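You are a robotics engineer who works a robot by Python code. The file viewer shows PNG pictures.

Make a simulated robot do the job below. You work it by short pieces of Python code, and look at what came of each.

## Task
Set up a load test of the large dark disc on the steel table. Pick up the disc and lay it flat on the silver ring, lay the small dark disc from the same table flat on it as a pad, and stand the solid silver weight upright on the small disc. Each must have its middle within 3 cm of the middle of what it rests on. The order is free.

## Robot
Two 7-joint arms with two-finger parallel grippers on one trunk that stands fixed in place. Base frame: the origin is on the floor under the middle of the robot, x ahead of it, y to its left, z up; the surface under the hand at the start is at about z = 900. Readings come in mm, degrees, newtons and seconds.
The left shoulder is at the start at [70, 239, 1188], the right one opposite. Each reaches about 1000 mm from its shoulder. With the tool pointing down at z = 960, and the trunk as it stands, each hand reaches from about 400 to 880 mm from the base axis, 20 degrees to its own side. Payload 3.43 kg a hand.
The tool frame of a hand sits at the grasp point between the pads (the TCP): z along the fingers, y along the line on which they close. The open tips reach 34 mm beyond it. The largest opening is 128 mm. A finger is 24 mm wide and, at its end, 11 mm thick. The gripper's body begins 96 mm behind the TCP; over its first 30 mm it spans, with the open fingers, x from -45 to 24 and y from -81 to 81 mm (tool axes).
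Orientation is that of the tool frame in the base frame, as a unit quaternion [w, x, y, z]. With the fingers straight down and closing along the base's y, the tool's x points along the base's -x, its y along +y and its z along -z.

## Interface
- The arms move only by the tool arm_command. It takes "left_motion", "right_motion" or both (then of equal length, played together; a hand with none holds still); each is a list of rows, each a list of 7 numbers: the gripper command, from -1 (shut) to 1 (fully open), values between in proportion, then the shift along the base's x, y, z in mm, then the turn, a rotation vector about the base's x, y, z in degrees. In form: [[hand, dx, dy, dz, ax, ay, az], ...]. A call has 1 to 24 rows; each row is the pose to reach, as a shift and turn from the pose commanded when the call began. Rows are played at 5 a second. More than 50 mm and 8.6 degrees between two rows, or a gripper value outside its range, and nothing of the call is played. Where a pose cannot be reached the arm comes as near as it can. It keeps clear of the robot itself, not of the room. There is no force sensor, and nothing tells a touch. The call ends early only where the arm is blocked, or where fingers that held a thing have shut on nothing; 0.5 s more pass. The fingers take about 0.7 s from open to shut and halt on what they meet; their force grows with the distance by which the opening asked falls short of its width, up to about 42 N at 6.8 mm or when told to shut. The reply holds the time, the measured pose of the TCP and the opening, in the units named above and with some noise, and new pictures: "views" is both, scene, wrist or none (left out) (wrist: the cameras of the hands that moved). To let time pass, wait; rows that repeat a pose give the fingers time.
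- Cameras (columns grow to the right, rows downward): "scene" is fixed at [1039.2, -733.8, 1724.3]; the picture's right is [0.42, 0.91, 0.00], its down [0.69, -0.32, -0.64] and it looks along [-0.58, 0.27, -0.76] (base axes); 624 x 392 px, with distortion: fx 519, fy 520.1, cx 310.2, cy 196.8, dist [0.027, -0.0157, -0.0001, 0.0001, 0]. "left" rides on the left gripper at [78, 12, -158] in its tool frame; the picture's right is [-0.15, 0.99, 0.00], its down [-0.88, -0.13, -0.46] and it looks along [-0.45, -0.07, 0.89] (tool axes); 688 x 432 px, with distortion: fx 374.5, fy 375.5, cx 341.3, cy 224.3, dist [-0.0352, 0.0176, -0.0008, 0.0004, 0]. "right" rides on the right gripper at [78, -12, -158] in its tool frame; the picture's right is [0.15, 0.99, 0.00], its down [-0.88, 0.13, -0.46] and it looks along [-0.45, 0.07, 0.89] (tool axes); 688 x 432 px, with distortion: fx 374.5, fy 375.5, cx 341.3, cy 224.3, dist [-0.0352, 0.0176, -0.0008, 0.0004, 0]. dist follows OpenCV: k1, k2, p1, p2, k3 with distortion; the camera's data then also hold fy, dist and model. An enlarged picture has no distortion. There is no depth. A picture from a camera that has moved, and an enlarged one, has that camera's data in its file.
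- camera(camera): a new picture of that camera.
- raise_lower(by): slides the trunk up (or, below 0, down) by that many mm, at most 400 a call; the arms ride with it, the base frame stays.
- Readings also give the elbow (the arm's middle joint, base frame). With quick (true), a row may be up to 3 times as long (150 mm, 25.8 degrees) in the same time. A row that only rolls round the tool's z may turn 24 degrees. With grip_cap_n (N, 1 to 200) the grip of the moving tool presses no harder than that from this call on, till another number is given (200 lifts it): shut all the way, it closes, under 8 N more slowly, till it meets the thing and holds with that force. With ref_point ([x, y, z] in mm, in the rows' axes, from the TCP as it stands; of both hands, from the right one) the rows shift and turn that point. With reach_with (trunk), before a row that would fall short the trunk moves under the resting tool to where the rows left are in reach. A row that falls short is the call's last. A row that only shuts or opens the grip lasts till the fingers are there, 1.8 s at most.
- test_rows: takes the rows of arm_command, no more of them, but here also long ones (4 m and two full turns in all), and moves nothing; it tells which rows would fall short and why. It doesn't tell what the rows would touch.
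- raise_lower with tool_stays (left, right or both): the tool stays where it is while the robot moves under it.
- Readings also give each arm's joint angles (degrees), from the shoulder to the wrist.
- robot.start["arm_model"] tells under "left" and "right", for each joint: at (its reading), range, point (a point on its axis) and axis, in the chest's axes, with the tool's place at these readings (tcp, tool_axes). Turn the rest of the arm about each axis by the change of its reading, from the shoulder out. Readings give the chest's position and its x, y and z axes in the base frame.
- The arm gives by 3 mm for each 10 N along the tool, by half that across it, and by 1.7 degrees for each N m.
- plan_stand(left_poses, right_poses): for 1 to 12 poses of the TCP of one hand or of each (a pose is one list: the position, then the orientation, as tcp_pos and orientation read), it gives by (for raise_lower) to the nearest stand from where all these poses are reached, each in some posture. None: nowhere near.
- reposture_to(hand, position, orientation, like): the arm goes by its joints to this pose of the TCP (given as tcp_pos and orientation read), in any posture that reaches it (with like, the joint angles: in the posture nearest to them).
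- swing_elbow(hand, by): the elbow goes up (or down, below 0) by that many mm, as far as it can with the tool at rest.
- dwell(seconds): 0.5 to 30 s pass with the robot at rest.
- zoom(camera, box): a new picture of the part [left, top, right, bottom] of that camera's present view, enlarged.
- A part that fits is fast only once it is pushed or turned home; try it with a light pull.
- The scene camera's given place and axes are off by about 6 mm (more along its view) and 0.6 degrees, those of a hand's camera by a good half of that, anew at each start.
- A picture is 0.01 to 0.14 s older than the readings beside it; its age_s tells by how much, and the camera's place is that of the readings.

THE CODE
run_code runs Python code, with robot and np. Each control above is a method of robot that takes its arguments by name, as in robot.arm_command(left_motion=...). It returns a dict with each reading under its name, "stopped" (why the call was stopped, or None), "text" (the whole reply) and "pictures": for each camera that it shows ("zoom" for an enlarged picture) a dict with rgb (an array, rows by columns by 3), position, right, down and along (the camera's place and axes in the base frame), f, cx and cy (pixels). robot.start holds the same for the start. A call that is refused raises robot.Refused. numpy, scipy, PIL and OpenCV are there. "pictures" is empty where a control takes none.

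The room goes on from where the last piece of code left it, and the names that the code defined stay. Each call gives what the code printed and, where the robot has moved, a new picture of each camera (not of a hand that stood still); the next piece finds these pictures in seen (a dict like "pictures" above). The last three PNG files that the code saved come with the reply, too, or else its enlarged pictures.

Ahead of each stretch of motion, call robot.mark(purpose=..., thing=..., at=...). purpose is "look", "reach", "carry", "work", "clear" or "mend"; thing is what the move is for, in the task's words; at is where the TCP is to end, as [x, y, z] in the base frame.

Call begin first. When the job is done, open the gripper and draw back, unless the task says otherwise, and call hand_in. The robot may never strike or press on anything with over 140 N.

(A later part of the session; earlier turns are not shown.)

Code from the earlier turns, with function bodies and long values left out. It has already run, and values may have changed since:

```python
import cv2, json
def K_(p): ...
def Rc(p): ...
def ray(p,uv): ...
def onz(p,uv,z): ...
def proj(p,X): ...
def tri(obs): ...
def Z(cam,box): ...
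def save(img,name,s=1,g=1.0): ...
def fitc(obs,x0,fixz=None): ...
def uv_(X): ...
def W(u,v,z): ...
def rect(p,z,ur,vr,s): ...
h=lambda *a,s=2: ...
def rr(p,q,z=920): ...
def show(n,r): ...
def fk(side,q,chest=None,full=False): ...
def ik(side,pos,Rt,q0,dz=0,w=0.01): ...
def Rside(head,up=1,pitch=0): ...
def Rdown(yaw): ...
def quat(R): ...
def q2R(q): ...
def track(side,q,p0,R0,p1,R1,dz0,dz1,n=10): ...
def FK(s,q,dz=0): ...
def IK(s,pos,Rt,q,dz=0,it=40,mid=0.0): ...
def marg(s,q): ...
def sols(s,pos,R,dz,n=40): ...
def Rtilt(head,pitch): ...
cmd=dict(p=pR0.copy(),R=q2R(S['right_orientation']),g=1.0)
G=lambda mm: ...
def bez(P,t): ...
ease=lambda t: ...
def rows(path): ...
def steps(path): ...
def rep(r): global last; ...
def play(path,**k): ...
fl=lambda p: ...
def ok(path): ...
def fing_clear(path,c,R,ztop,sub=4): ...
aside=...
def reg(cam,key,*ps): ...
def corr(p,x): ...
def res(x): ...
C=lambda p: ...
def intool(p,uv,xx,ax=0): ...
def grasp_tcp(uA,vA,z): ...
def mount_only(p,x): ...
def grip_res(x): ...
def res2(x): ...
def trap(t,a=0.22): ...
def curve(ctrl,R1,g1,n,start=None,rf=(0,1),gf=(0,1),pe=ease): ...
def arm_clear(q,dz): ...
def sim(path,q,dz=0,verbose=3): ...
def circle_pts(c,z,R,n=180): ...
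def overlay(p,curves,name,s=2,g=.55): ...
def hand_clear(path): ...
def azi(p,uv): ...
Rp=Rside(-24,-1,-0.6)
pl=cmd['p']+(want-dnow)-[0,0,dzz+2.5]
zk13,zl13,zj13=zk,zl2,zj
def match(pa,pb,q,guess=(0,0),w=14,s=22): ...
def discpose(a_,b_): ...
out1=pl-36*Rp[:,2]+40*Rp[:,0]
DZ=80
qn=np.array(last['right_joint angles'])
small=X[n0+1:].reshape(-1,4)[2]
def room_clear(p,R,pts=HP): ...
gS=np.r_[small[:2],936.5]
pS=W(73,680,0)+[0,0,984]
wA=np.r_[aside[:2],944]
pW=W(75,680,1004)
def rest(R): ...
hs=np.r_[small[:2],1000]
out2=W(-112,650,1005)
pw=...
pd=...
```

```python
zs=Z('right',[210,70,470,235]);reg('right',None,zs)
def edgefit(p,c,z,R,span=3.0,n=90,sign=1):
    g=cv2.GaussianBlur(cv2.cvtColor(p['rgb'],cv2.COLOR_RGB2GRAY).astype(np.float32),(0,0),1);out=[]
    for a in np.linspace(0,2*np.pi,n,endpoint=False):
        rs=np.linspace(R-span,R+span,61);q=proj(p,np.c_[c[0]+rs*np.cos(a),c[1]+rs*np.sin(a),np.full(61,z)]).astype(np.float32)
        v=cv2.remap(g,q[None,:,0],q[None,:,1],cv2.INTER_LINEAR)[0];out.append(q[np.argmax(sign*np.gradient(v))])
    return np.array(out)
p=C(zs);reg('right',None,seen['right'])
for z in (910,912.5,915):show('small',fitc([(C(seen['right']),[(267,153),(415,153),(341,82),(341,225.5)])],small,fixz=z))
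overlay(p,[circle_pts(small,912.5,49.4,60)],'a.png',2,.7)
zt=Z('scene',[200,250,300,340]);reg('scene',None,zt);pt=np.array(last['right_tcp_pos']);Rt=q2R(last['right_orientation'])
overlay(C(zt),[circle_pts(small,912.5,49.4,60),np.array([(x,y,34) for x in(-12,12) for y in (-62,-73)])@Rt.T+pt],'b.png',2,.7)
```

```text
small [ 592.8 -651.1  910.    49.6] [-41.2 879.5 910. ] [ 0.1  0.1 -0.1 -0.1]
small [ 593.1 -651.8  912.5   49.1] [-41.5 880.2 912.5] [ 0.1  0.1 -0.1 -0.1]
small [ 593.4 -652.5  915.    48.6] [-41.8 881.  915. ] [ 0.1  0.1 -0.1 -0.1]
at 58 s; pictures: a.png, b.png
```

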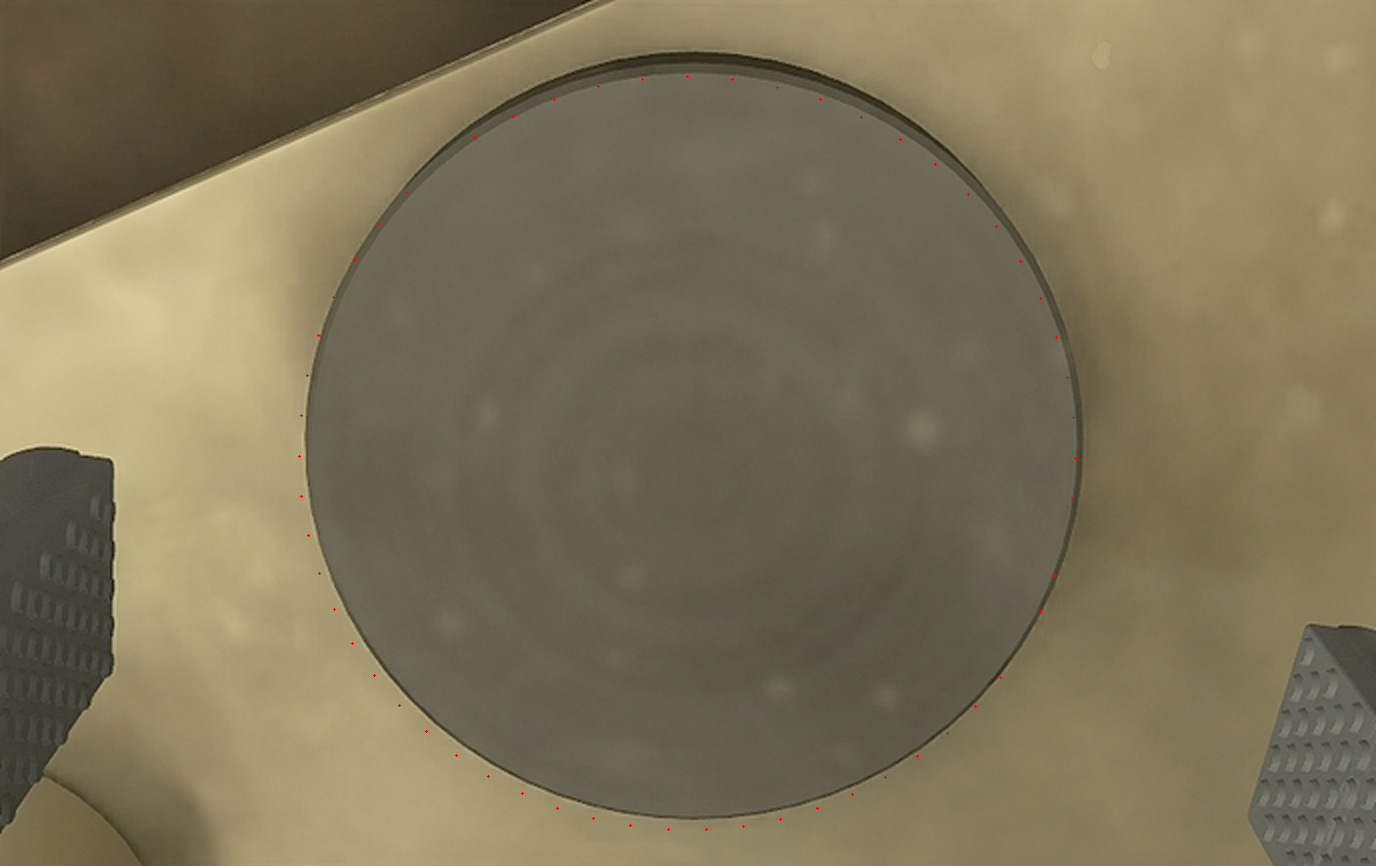

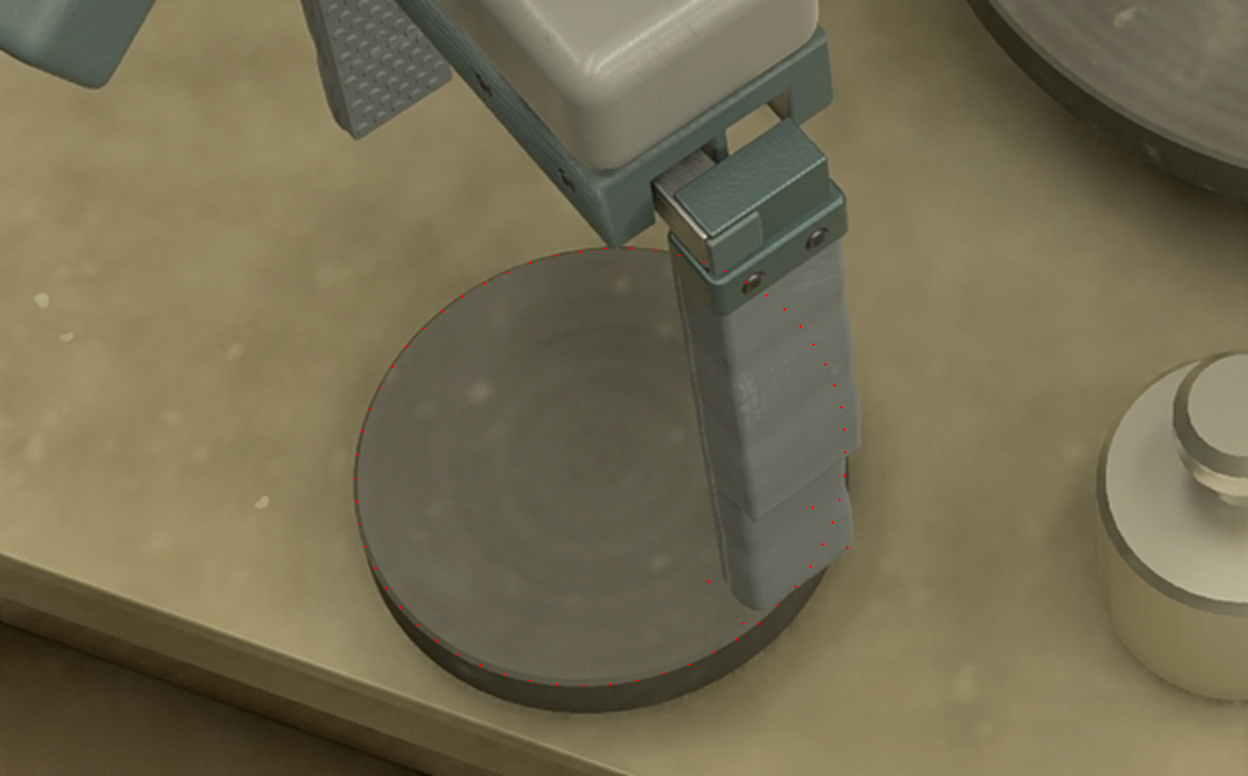

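```python
cmd['p']=np.array(last['right_tcp_pos'])
gS=np.array([593,-651.3,936.3])
path=curve([gS+[0,0,25],gS],Rdown(105),G(124),6)
if ok(path):
    robot.mark(purpose='reach',thing='small dark disc',at=fl(gS))
    r=play(path)
    zs=Z('right',[210,70,490,290]);reg('right',None,zs);zt=Z('scene',[200,260,300,350]);reg('scene',None,zt)
    overlay(C(zs),[circle_pts(gS,911.5,49.4,60)],'a.png',1.5,.7);save(zt['rgb'],'b.png',1.5,.7)
```

```text
(np.float64(15.36935776129657), np.float64(1.1696453838972229e-14)) every row is in reach
t 59.4 stop None tcp [591.4, -647.4, 935.7] cmd [ 593.  -651.3  936.3] rot err [ 0.  -0.2 -0.2] gap 124.2 
  q [-59.7, 130.0, 7.8, 71.0, 138.7, -48.9, -117.6] elbow [329.0, -567.7, 1377.0] chest [4.4, -2.7, 1263.6]
at 59 s; pictures: scene, right, a.png, b.png
```

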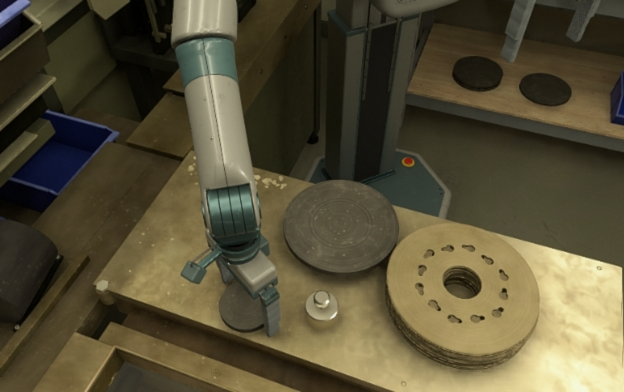

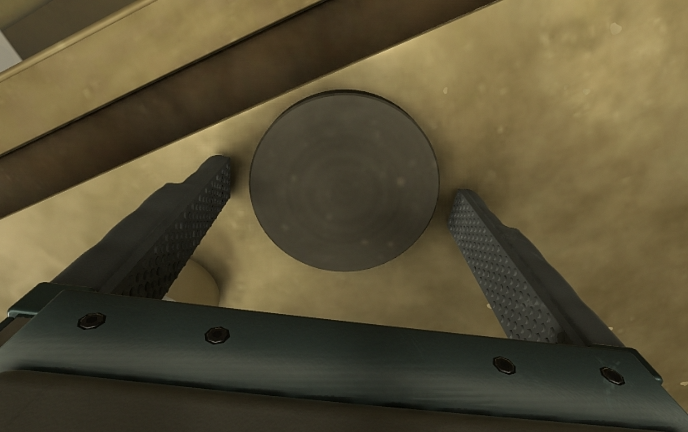

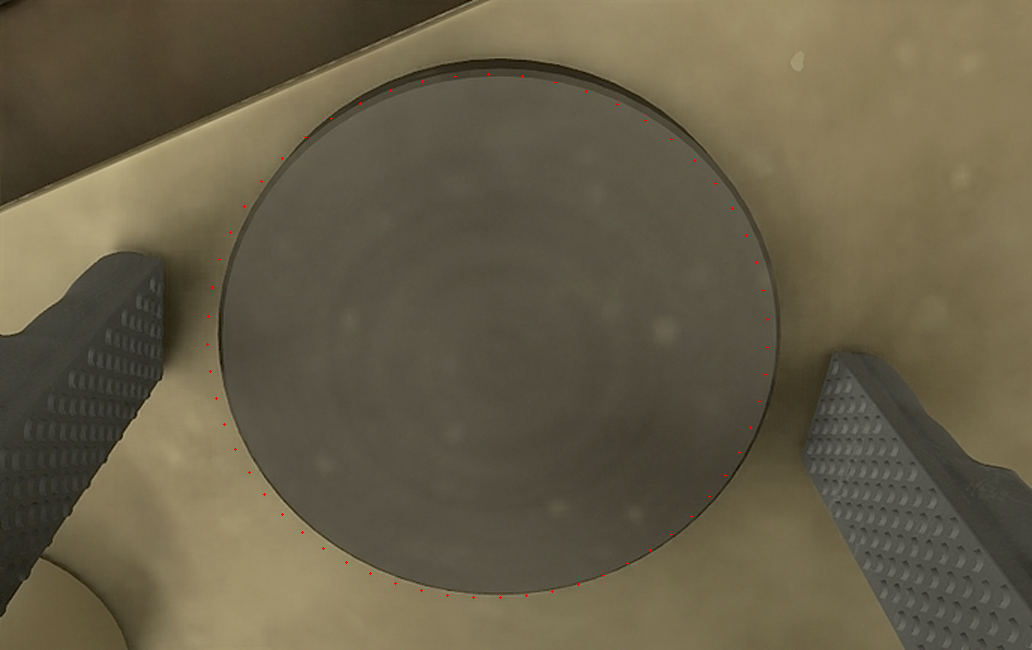

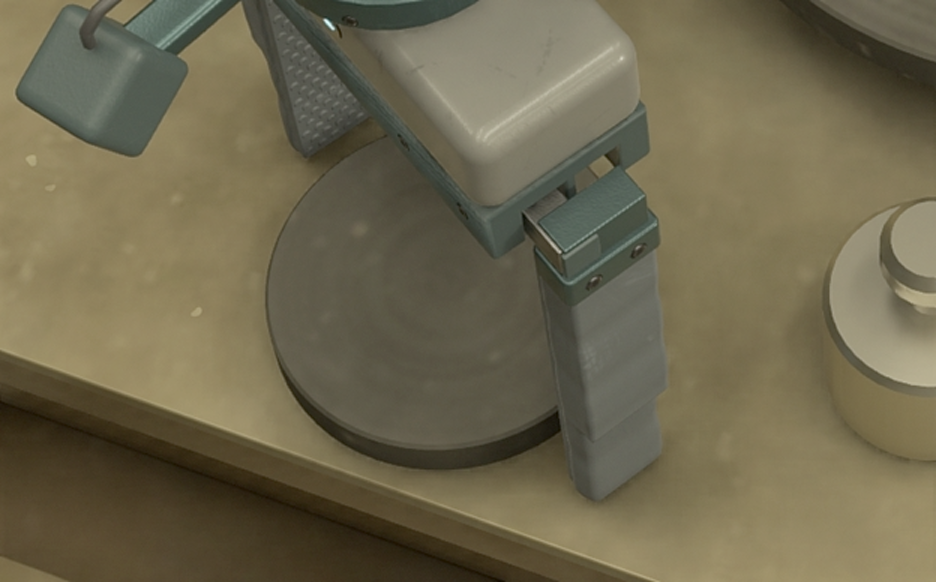

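```python
cmd['p']=np.array(last['right_tcp_pos'])
f=fitc([(C(zs),h((218,335),(780,335),(500,69),(505,594),s=1.5))],small,fixz=911);show('small',f)
gS=np.r_[f[0][:2],cmd['p'][2]]
robot.mark(purpose='reach',thing='small dark disc',at=fl(gS))
r=play([dict(cmd,p=gS,g=G(114)),dict(cmd,p=gS,g=G(106)),dict(cmd,p=gS,g=-1)])
zgrip=r['right_tcp_pos'][2];zs0=Z('right',[210,70,490,290])
if 94<r['right_finger_gap']<103:
    cmd['p']=np.array(r['right_tcp_pos'])
    pS=W(72.5,682,zgrip+47)
    path=curve([gS+[0,0,75],W(-45,830,1040),W(10,690,1025),pS+[0,0,35],pS+[0,0,14],pS+[0,0,2]],Rdown(105),-1,16)
    print([(round(np.hypot(*(uv_(w['p'])[:2]-[65,680]))-159),round(np.hypot(*(uv_(w['p'])[:2]-[88,851]))-90),round(w['p'][2]-zgrip)) for w in path])
    if ok(path):
        robot.mark(purpose='carry',thing='small dark disc',at=fl(pS))
        r=play(path)
        zs=Z('right',[210,70,490,290]);reg('right',None,zs);zk=Z('scene',[260,170,420,290]);zl2=Z('left',[0,70,290,252])
        save(np.hstack([zs0['rgb'],zs['rgb']]),'a.png',1,.7);save(zk['rgb'],'b.png',2,.7);save(zl2['rgb'],'c.png',2,.7)
```

```text
small [ 591.3 -652.6  911.    49.6] [-43.4 879.6 911. ] [ 0.  0. -0. -0.]
t 61.1 stop None tcp [593.0, -652.9, 934.9] cmd [ 591.3 -652.6  935.7] rot err [ 0.1  0.1 -0.2] gap 98.5 
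  q [-60.3, 129.7, 8.4, 69.6, 138.8, -49.9, -118.4] elbow [323.9, -563.4, 1375.9] chest [4.3, -2.8, 1263.6]
[(69, 44, 5), (67, 44, 18), (62, 42, 36), (50, 38, 55), (28, 33, 70), (-3, 29, 81), (-41, 32, 86), (-79, 43, 86), (-112, 57, 82), (-136, 69, 76), (-151, 76, 69), (-154, 79, 62), (-152, 80, 56), (-151, 80, 52), (-151, 80, 50), (-151, 80, 49)]
(np.float64(38.54584127176406), np.float64(0.0)) every row is in reach
t 64.5 stop None tcp [532.9, -432.0, 986.5] cmd [ 533.5 -431.   983.9] rot err [ 0.1  0.2 -0.3] gap 98.5 
  q [-45.6, 133.2, 14.3, 109.8, 110.9, -45.9, -70.3] elbow [306.1, -545.3, 1450.6] chest [5.5, -2.5, 1265.2]
at 64 s; pictures: scene, right, a.png, b.png, c.png
```

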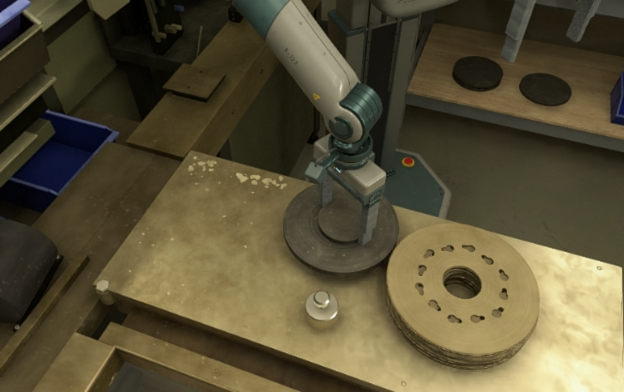

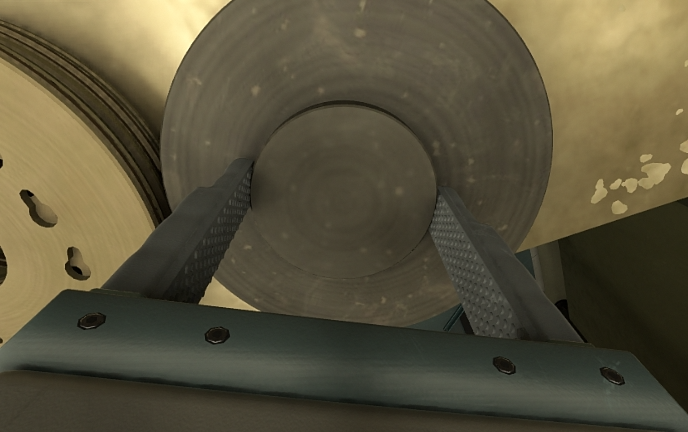

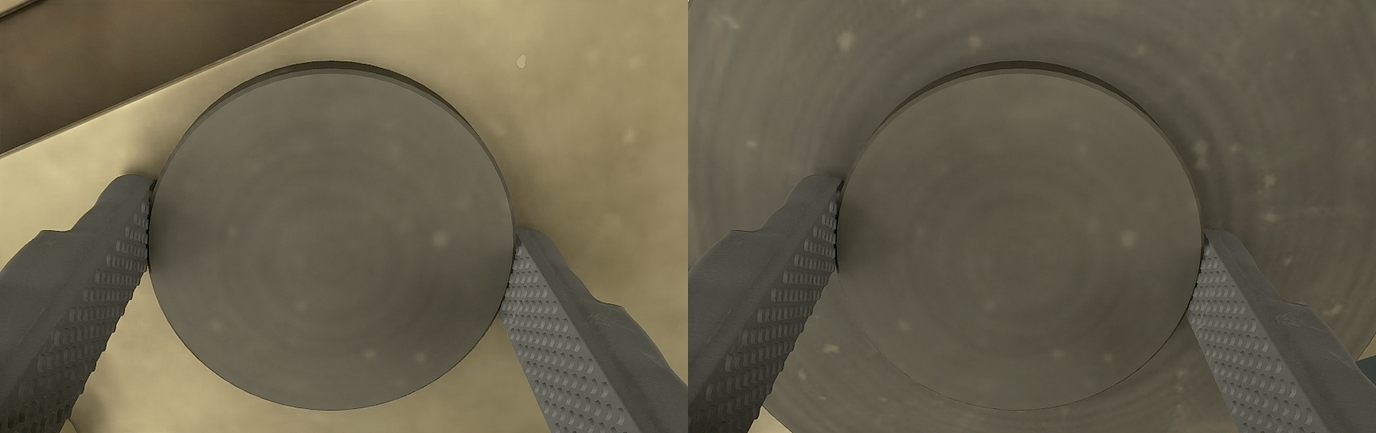

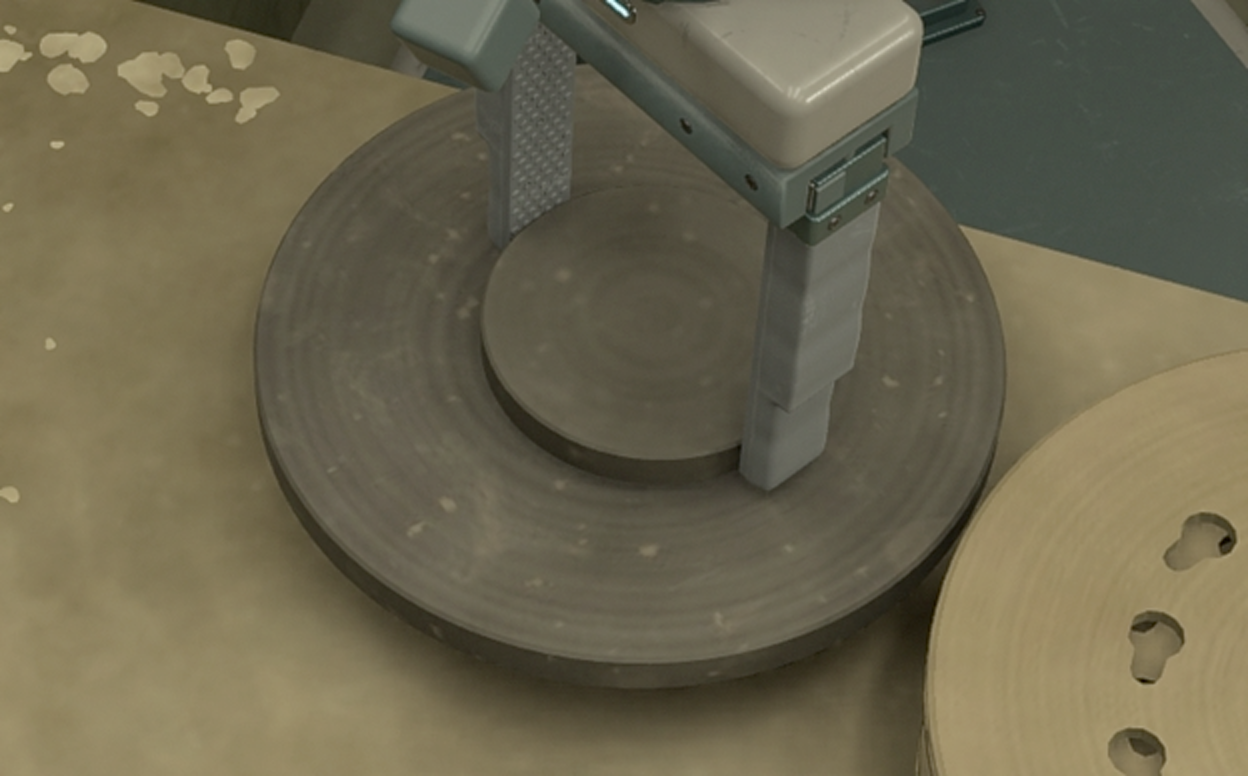

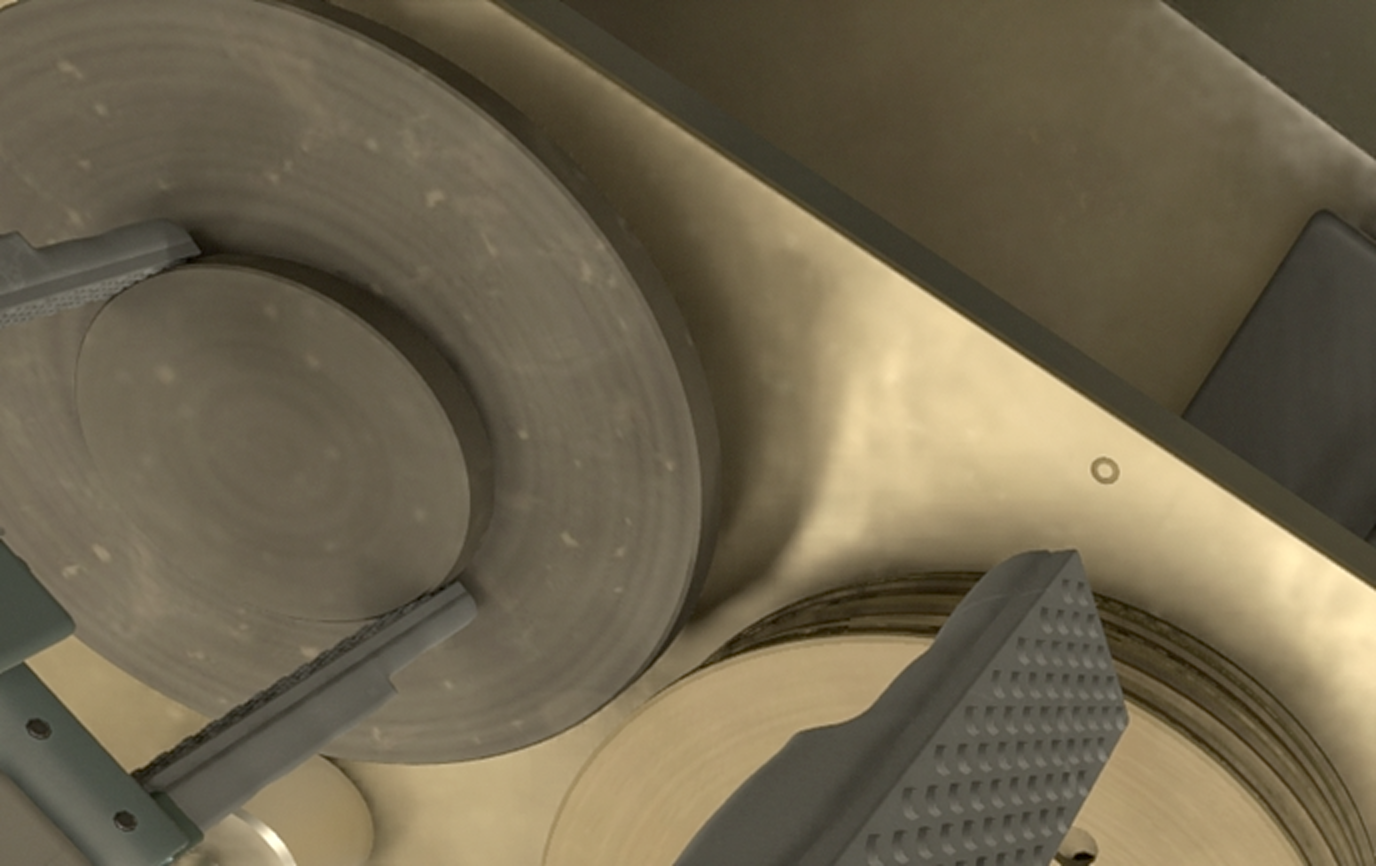

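```python
reg('scene',None,zk);reg('left',11,zl2)
for a,b in (((563,274),(165,373)),((654,207),(312,360))):
    Y,e=tri([(C(zk13),h(*a)),(C(zl13),h(*b))]);print(uv_(Y),round(e[0],1))
sm=fitc([(C(zk13),h((482,320),(660,459),(540,420),(510,243),(650,185))),(C(zl13),h((76,385),(470,500),(215,264),(340,621),(400,350)))],[533,-431,957,49]);show('small',sm)
discpose(zk,zl2)
```

```text
[ 42.6 674.1 961.4] 0.2
[ 66.7 646.  964.6] 6.6
small [ 531.1 -429.2  960.1   49.7] [ 72.1 679.  960.1] [ 0.1  0.2  0.1  0.1  0.4 -0.2 -0.1 -0.4 -0.2  0.1]
4 first speck [140.1 666.6 945. ] slope deg [0.53, -0.12] top z 944.6
at 64 s; pictures: none, as the robot has not moved
```

```python
cmd['p']=np.array(last['right_tcp_pos']);pS=cmd['p']-[0,0,4.5]
robot.mark(purpose='carry',thing='small dark disc',at=fl(pS))
r=play(curve([pS],Rdown(105),-1,2))
if not r['stopped'] and r['right_tcp_pos'][2]<984:
    robot.mark(purpose='clear',thing='small dark disc',at=fl(pS+[0,0,40]))
    r=play([dict(cmd,g=G(114))])
    wA=np.array([664,-540.5,944.])
    path=curve([pS+[0,0,60],pS+[0,0,75],wA+[0,0,120],wA+[0,0,95],wA+[0,0,50],wA],Rdown(105),G(88),16,gf=(.4,.6))
    cl=[fing_clear(path,pS[:2],49.3,960),fing_clear(path,wA[:2],28.7,941),fing_clear(path,wA[:2],15,972),fing_clear(path[5:],W(65,680,0)[:2],110,948)];print(cl)
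    if min(cl)>5 and ok(path):
        robot.mark(purpose='reach',thing='solid silver weight',at=fl(wA))
        r=play(path)
        zk=Z('scene',[260,170,420,290]);zl2=Z('left',[0,70,290,252]);save(zl2['rgb'],'c.png',2,.7)
```

```text
t 65.2 stop None tcp [534.1, -431.1, 983.5] cmd [ 532.9 -432.   982. ] rot err [ 0.2  0.  -0.2] gap 98.5 
  q [-46.0, 133.2, 14.3, 109.8, 110.6, -45.4, -70.0] elbow [306.6, -546.1, 1450.3] chest [5.8, -2.8, 1263.7]
t 65.8 stop None tcp [534.0, -432.0, 981.9] cmd [ 532.9 -432.   982. ] rot err [ 0.2  0.1 -0.2] gap 113.5 
  q [-46.2, 133.1, 14.4, 109.7, 110.6, -45.4, -70.2] elbow [309.7, -544.9, 1450.0] chest [6.3, -2.9, 1263.5]
[np.float64(7.2), np.float64(14.6), np.float64(20.7), np.float64(0.0)]
at 66 s; pictures: scene, right
```

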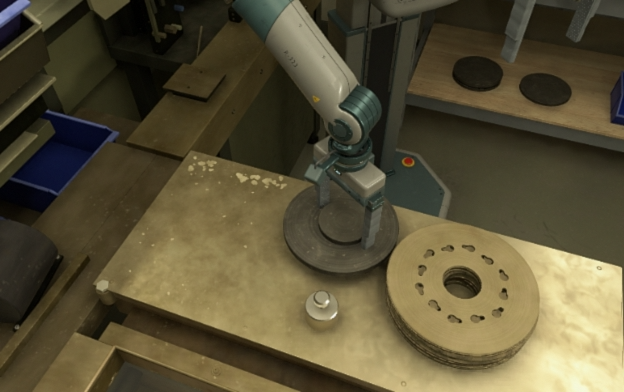

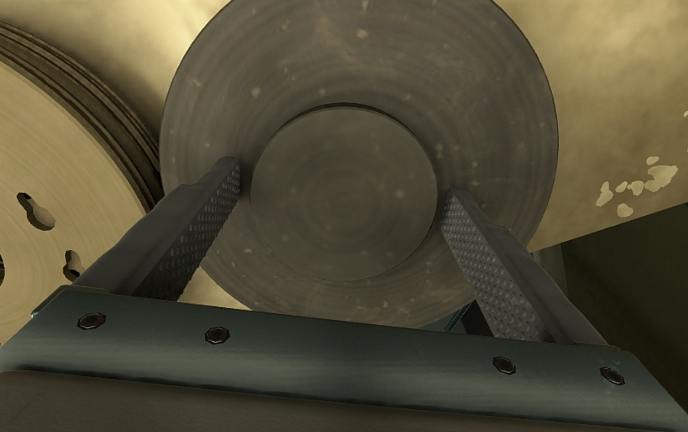

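```python
keep=dict(cmd);cmd.update(path[2]);c=fing_clear(path[3:],W(65,680,0)[:2],110,948);cmd.update(keep);print(c)
if c>10 and ok(path):
    robot.mark(purpose='reach',thing='solid silver weight',at=fl(wA))
    r=play(path)
    zk=Z('scene',[260,170,420,290]);zl2=Z('left',[0,70,290,252]);zs=Z('right',[230,130,470,290]);reg('right',None,zs)
    save(zl2['rgb'],'c.png',2,.7);save(zs['rgb'],'a.png',1.5,.9)
```

```text
21.6
(np.float64(31.86739100258459), np.float64(0.0)) every row is in reach
t 69.7 stop None tcp [666.0, -543.2, 943.1] cmd [ 664.  -540.5  944. ] rot err [ 0.   0.  -0.2] gap 87.5 
  q [-65.6, 138.5, 19.1, 69.3, 135.2, -52.0, -105.2] elbow [381.5, -514.7, 1373.1] chest [6.1, -2.3, 1262.8]
at 70 s; pictures: scene, right, c.png, a.png
```

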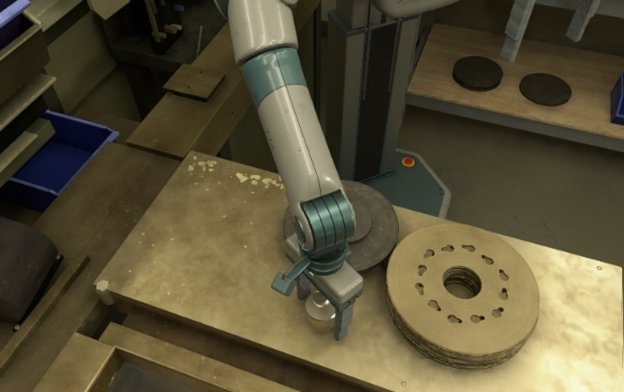

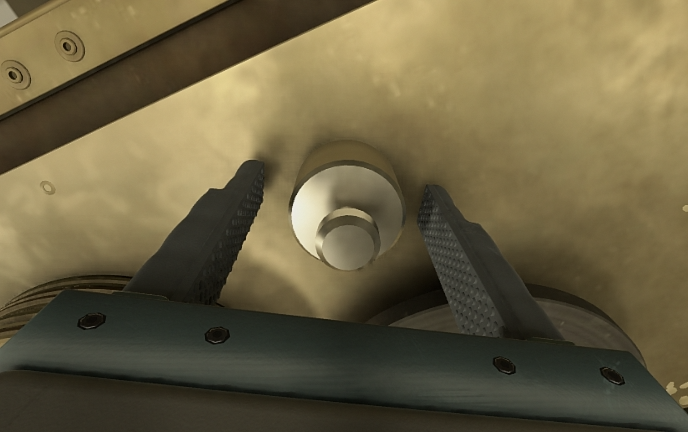

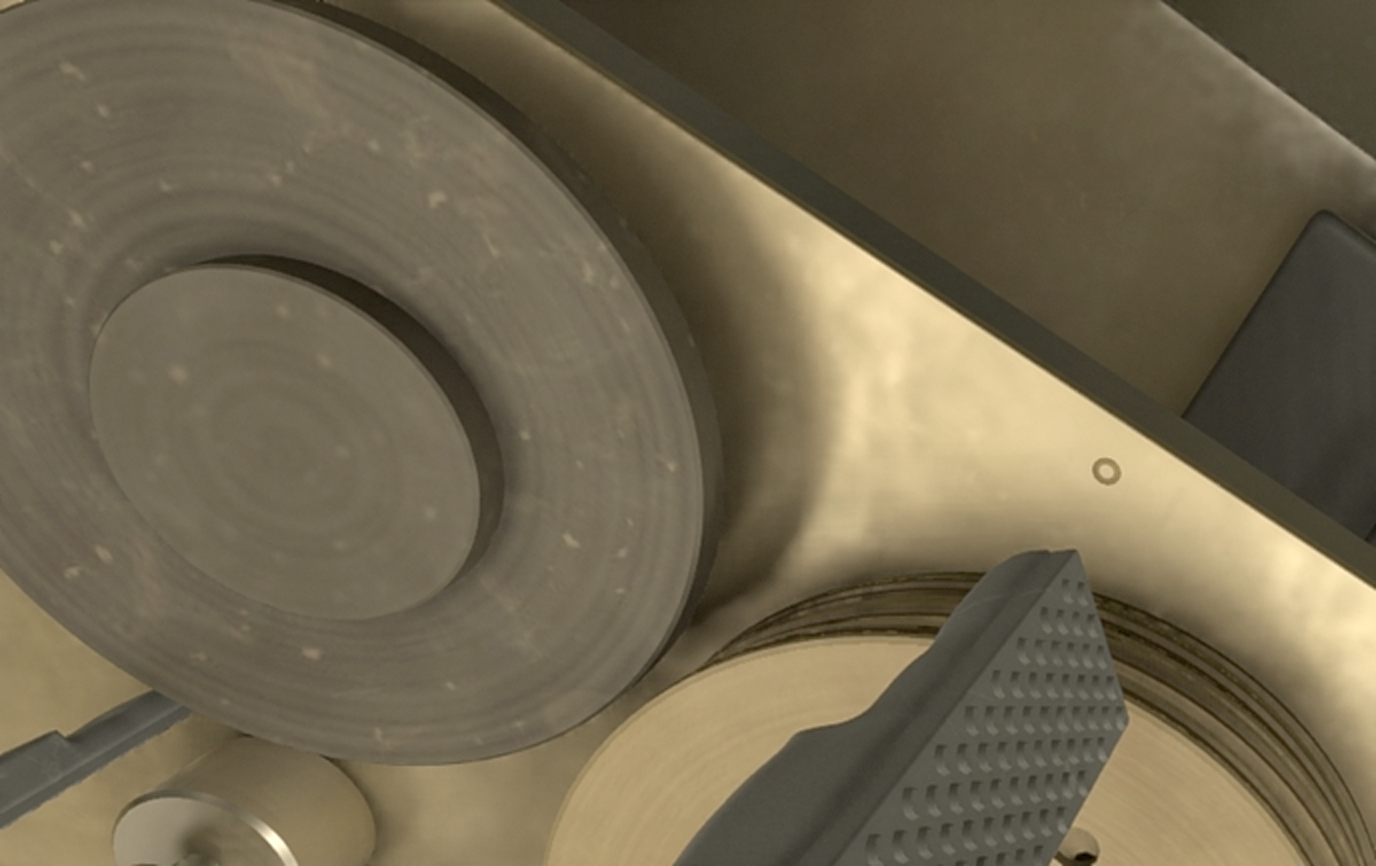

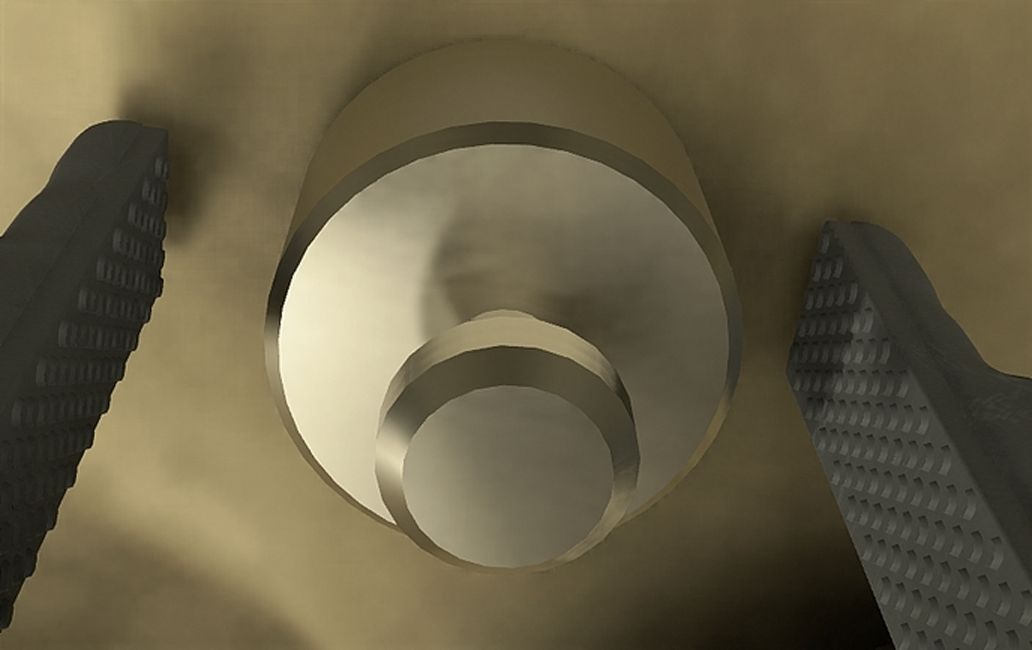

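```python
cmd['p']=np.array(last['right_tcp_pos'])
f=fitc([(C(zs),h((279,335),(729,335),(503,144),(340,483),(665,486),s=1.5))],[664,-540,940,27],fixz=938);show('weight',f)
gW2=np.r_[f[0][:2],cmd['p'][2]]
robot.mark(purpose='reach',thing='solid silver weight',at=fl(gW2))
r=play([dict(cmd,p=gW2,g=G(74)),dict(cmd,p=gW2,g=-1)])
zgrip=r['right_tcp_pos'][2];zs0=Z('right',[230,130,470,290])
if 54<r['right_finger_gap']<60:
    cmd['p']=np.array(r['right_tcp_pos']);g0=cmd['p'].copy()
    pW=np.array([534.5,-431,zgrip+59.5])
    path=curve([g0+[0,0,70],g0+[0,0,115],g0+[0,0,110],pW+[0,0,45],pW+[0,0,28],pW+[0,0,12],pW+[0,0,1]],Rdown(105),-1,18)
    print([(round(np.hypot(*(uv_(w['p'])[:2]-[65,680]))-139),round(w['p'][2]-zgrip)) for w in path])
    if ok(path):
        robot.mark(purpose='carry',thing='solid silver weight',at=fl(pW))
        r=play(path);print('rise',r['right_tcp_pos'][2]-zgrip)
        zs=Z('right',[230,130,470,290]);reg('right',None,zs);zk=Z('scene',[260,170,420,290]);zl2=Z('left',[0,70,290,252])
        save(np.hstack([zs0['rgb'],zs['rgb']]),'a.png',1,.7);save(zk['rgb'],'b.png',2,.7);save(zl2['rgb'],'c.png',2,.7)
```

```text
weight [ 663.9 -541.8  938.    26.6] [ 86.3 852.6 938. ] [ 0.1  0.  -0.1 -0.1  0. ]
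t 70.8 stop None tcp [665.0, -541.0, 942.7] cmd [ 663.9 -541.8  943.1] rot err [ 0.   0.  -0.2] gap 57.6 
  q [-65.1, 138.4, 18.8, 70.2, 134.8, -51.7, -104.5] elbow [385.2, -513.9, 1372.0] chest [6.3, -2.4, 1262.8]
[(35, 4), (35, 16), (35, 33), (34, 52), (31, 71), (22, 85), (5, 95), (-20, 100), (-50, 100), (-80, 97), (-104, 91), (-120, 84), (-128, 78), (-130, 72), (-130, 67), (-130, 63), (-130, 61), (-130, 60)]
(np.float64(30.33932197985233), np.float64(0.0)) every row is in reach
t 74.6 stop None tcp [531.9, -430.2, 1004.8] cmd [ 534.5 -431.  1003.2] rot err [ 0.2  0.  -0.2] gap 57.6 
  q [-43.1, 132.7, 14.8, 110.4, 111.9, -48.3, -70.6] elbow [298.2, -548.8, 1457.3] chest [5.8, -2.6, 1263.2]
rise 62.09999999999991
at 75 s; pictures: scene, right, a.png, b.png, c.png
```

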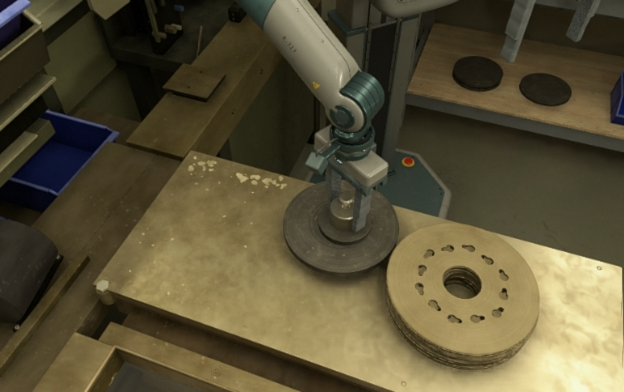

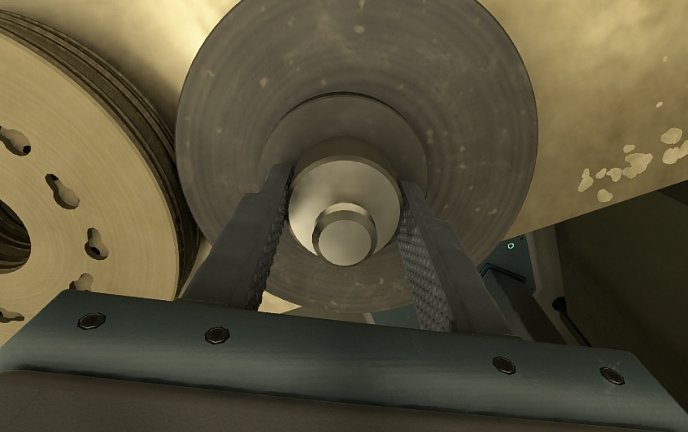

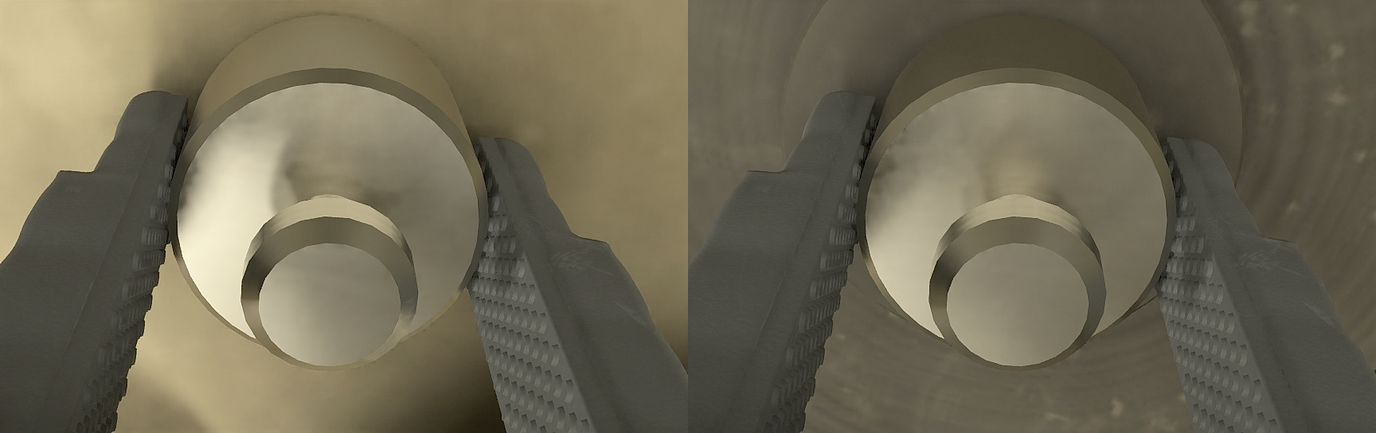

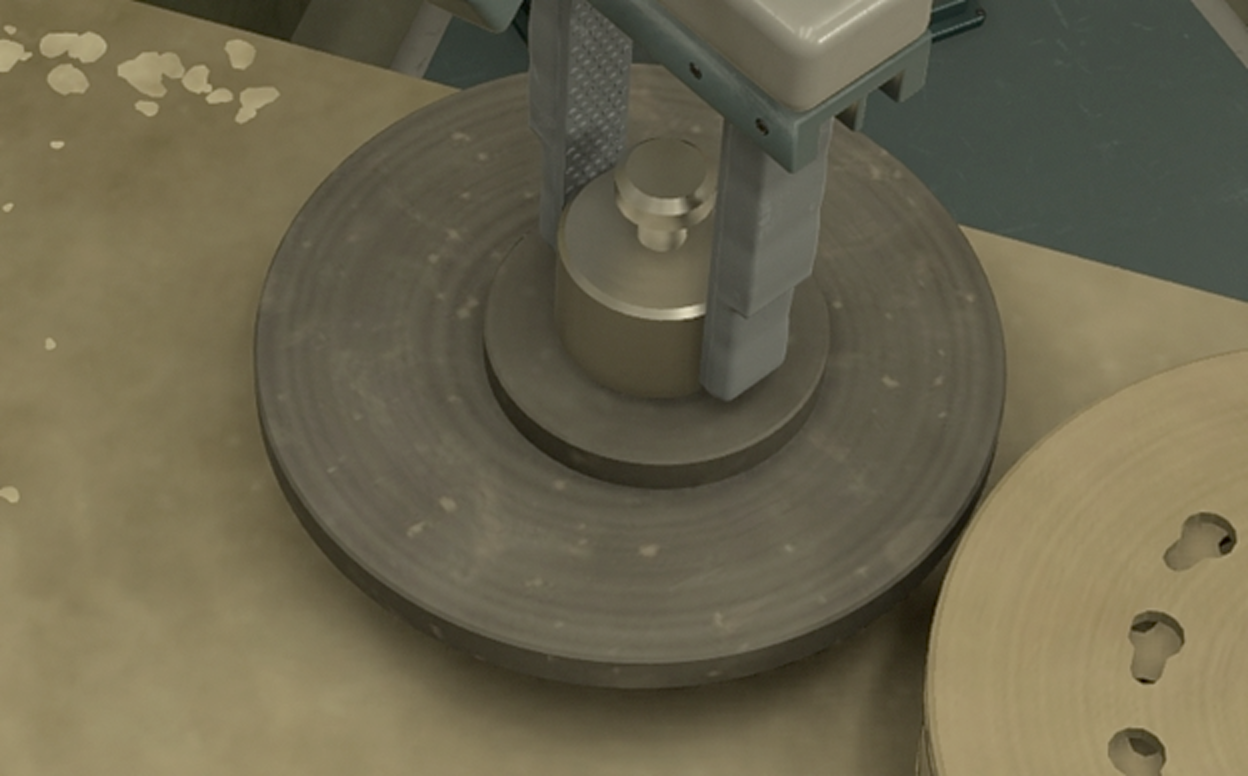

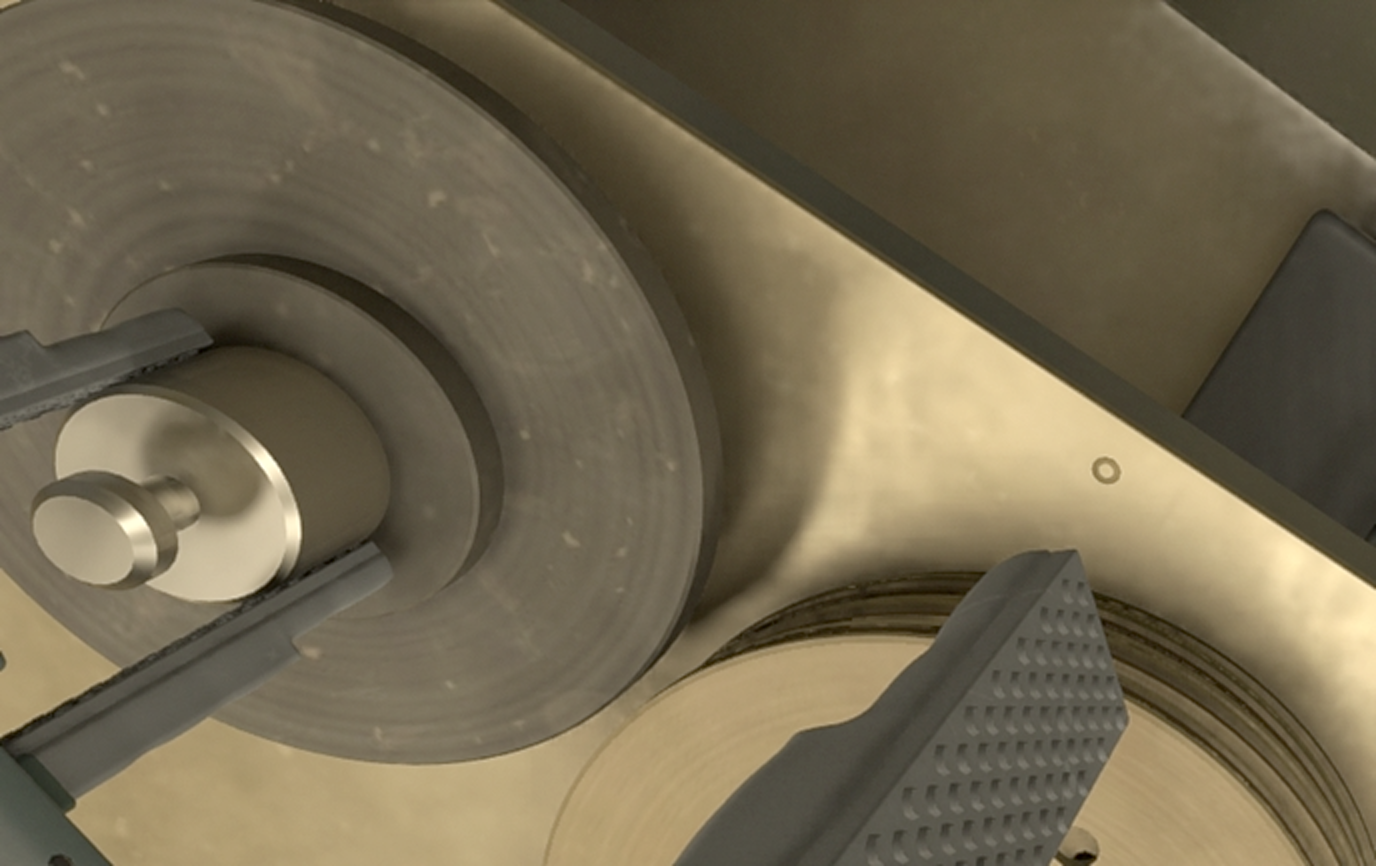

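```python
cmd['p']=np.array(last['right_tcp_pos']);pW=cmd['p']-[0,0,3.5]
robot.mark(purpose='carry',thing='solid silver weight',at=fl(pW))
r=play(curve([pW],Rdown(105),-1,2));print('rise',r['right_tcp_pos'][2]-zgrip)
end=pW+W(-70,0,150)
o=dict(cmd,g=G(86))
path=curve([pW+[0,0,70],pW+[0,0,120],pW+[0,0,140],end],Rdown(105),1,10,start=o,gf=(0,.5))
if not r['stopped'] and ok([o]+path):
    robot.mark(purpose='clear',thing='solid silver weight',at=fl(end))
    r=play([o])
    if r['right_finger_gap']>75: r=play(path)
    zk=Z('scene',[260,170,420,290]);zl2=Z('left',[0,70,290,252])
    save(zk['rgb'],'b.png',2,.7);save(zl2['rgb'],'c.png',2,.7);discpose(zk,zl2)
```

```text
t 75.2 stop None tcp [531.9, -430.2, 1004.7] cmd [ 531.9 -430.2 1001.3] rot err [ 0.   0.  -0.2] gap 57.6 
  q [-43.2, 132.7, 14.9, 110.3, 111.8, -48.3, -70.7] elbow [297.8, -549.0, 1460.2] chest [4.3, -2.1, 1264.4]
rise 62.0
(np.float64(27.87930129217243), np.float64(0.0)) every row is in reach
t 76.0 stop None tcp [531.5, -430.2, 999.1] cmd [ 531.9 -430.2 1001.3] rot err [ 0.2  0.  -0.2] gap 86.4 
  q [-43.8, 132.6, 14.7, 110.5, 111.3, -47.7, -70.4] elbow [300.1, -549.3, 1458.1] chest [4.5, -2.2, 1264.2]
t 78.7 stop None tcp [485.7, -479.7, 1152.1] cmd [ 482.4 -479.7 1151.3] rot err [-0.1  0.2 -0. ] gap 127.9 
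  q [-18.1, 125.1, 10.6, 111.4, 118.5, -69.5, -79.7] elbow [176.6, -588.3, 1494.0] chest [4.3, -2.4, 1264.6]
5 first speck [ 76.6 597.1 945.7] slope deg [0.11, -0.32] top z 945.2
at 79 s; pictures: scene, right, b.png, c.png
```

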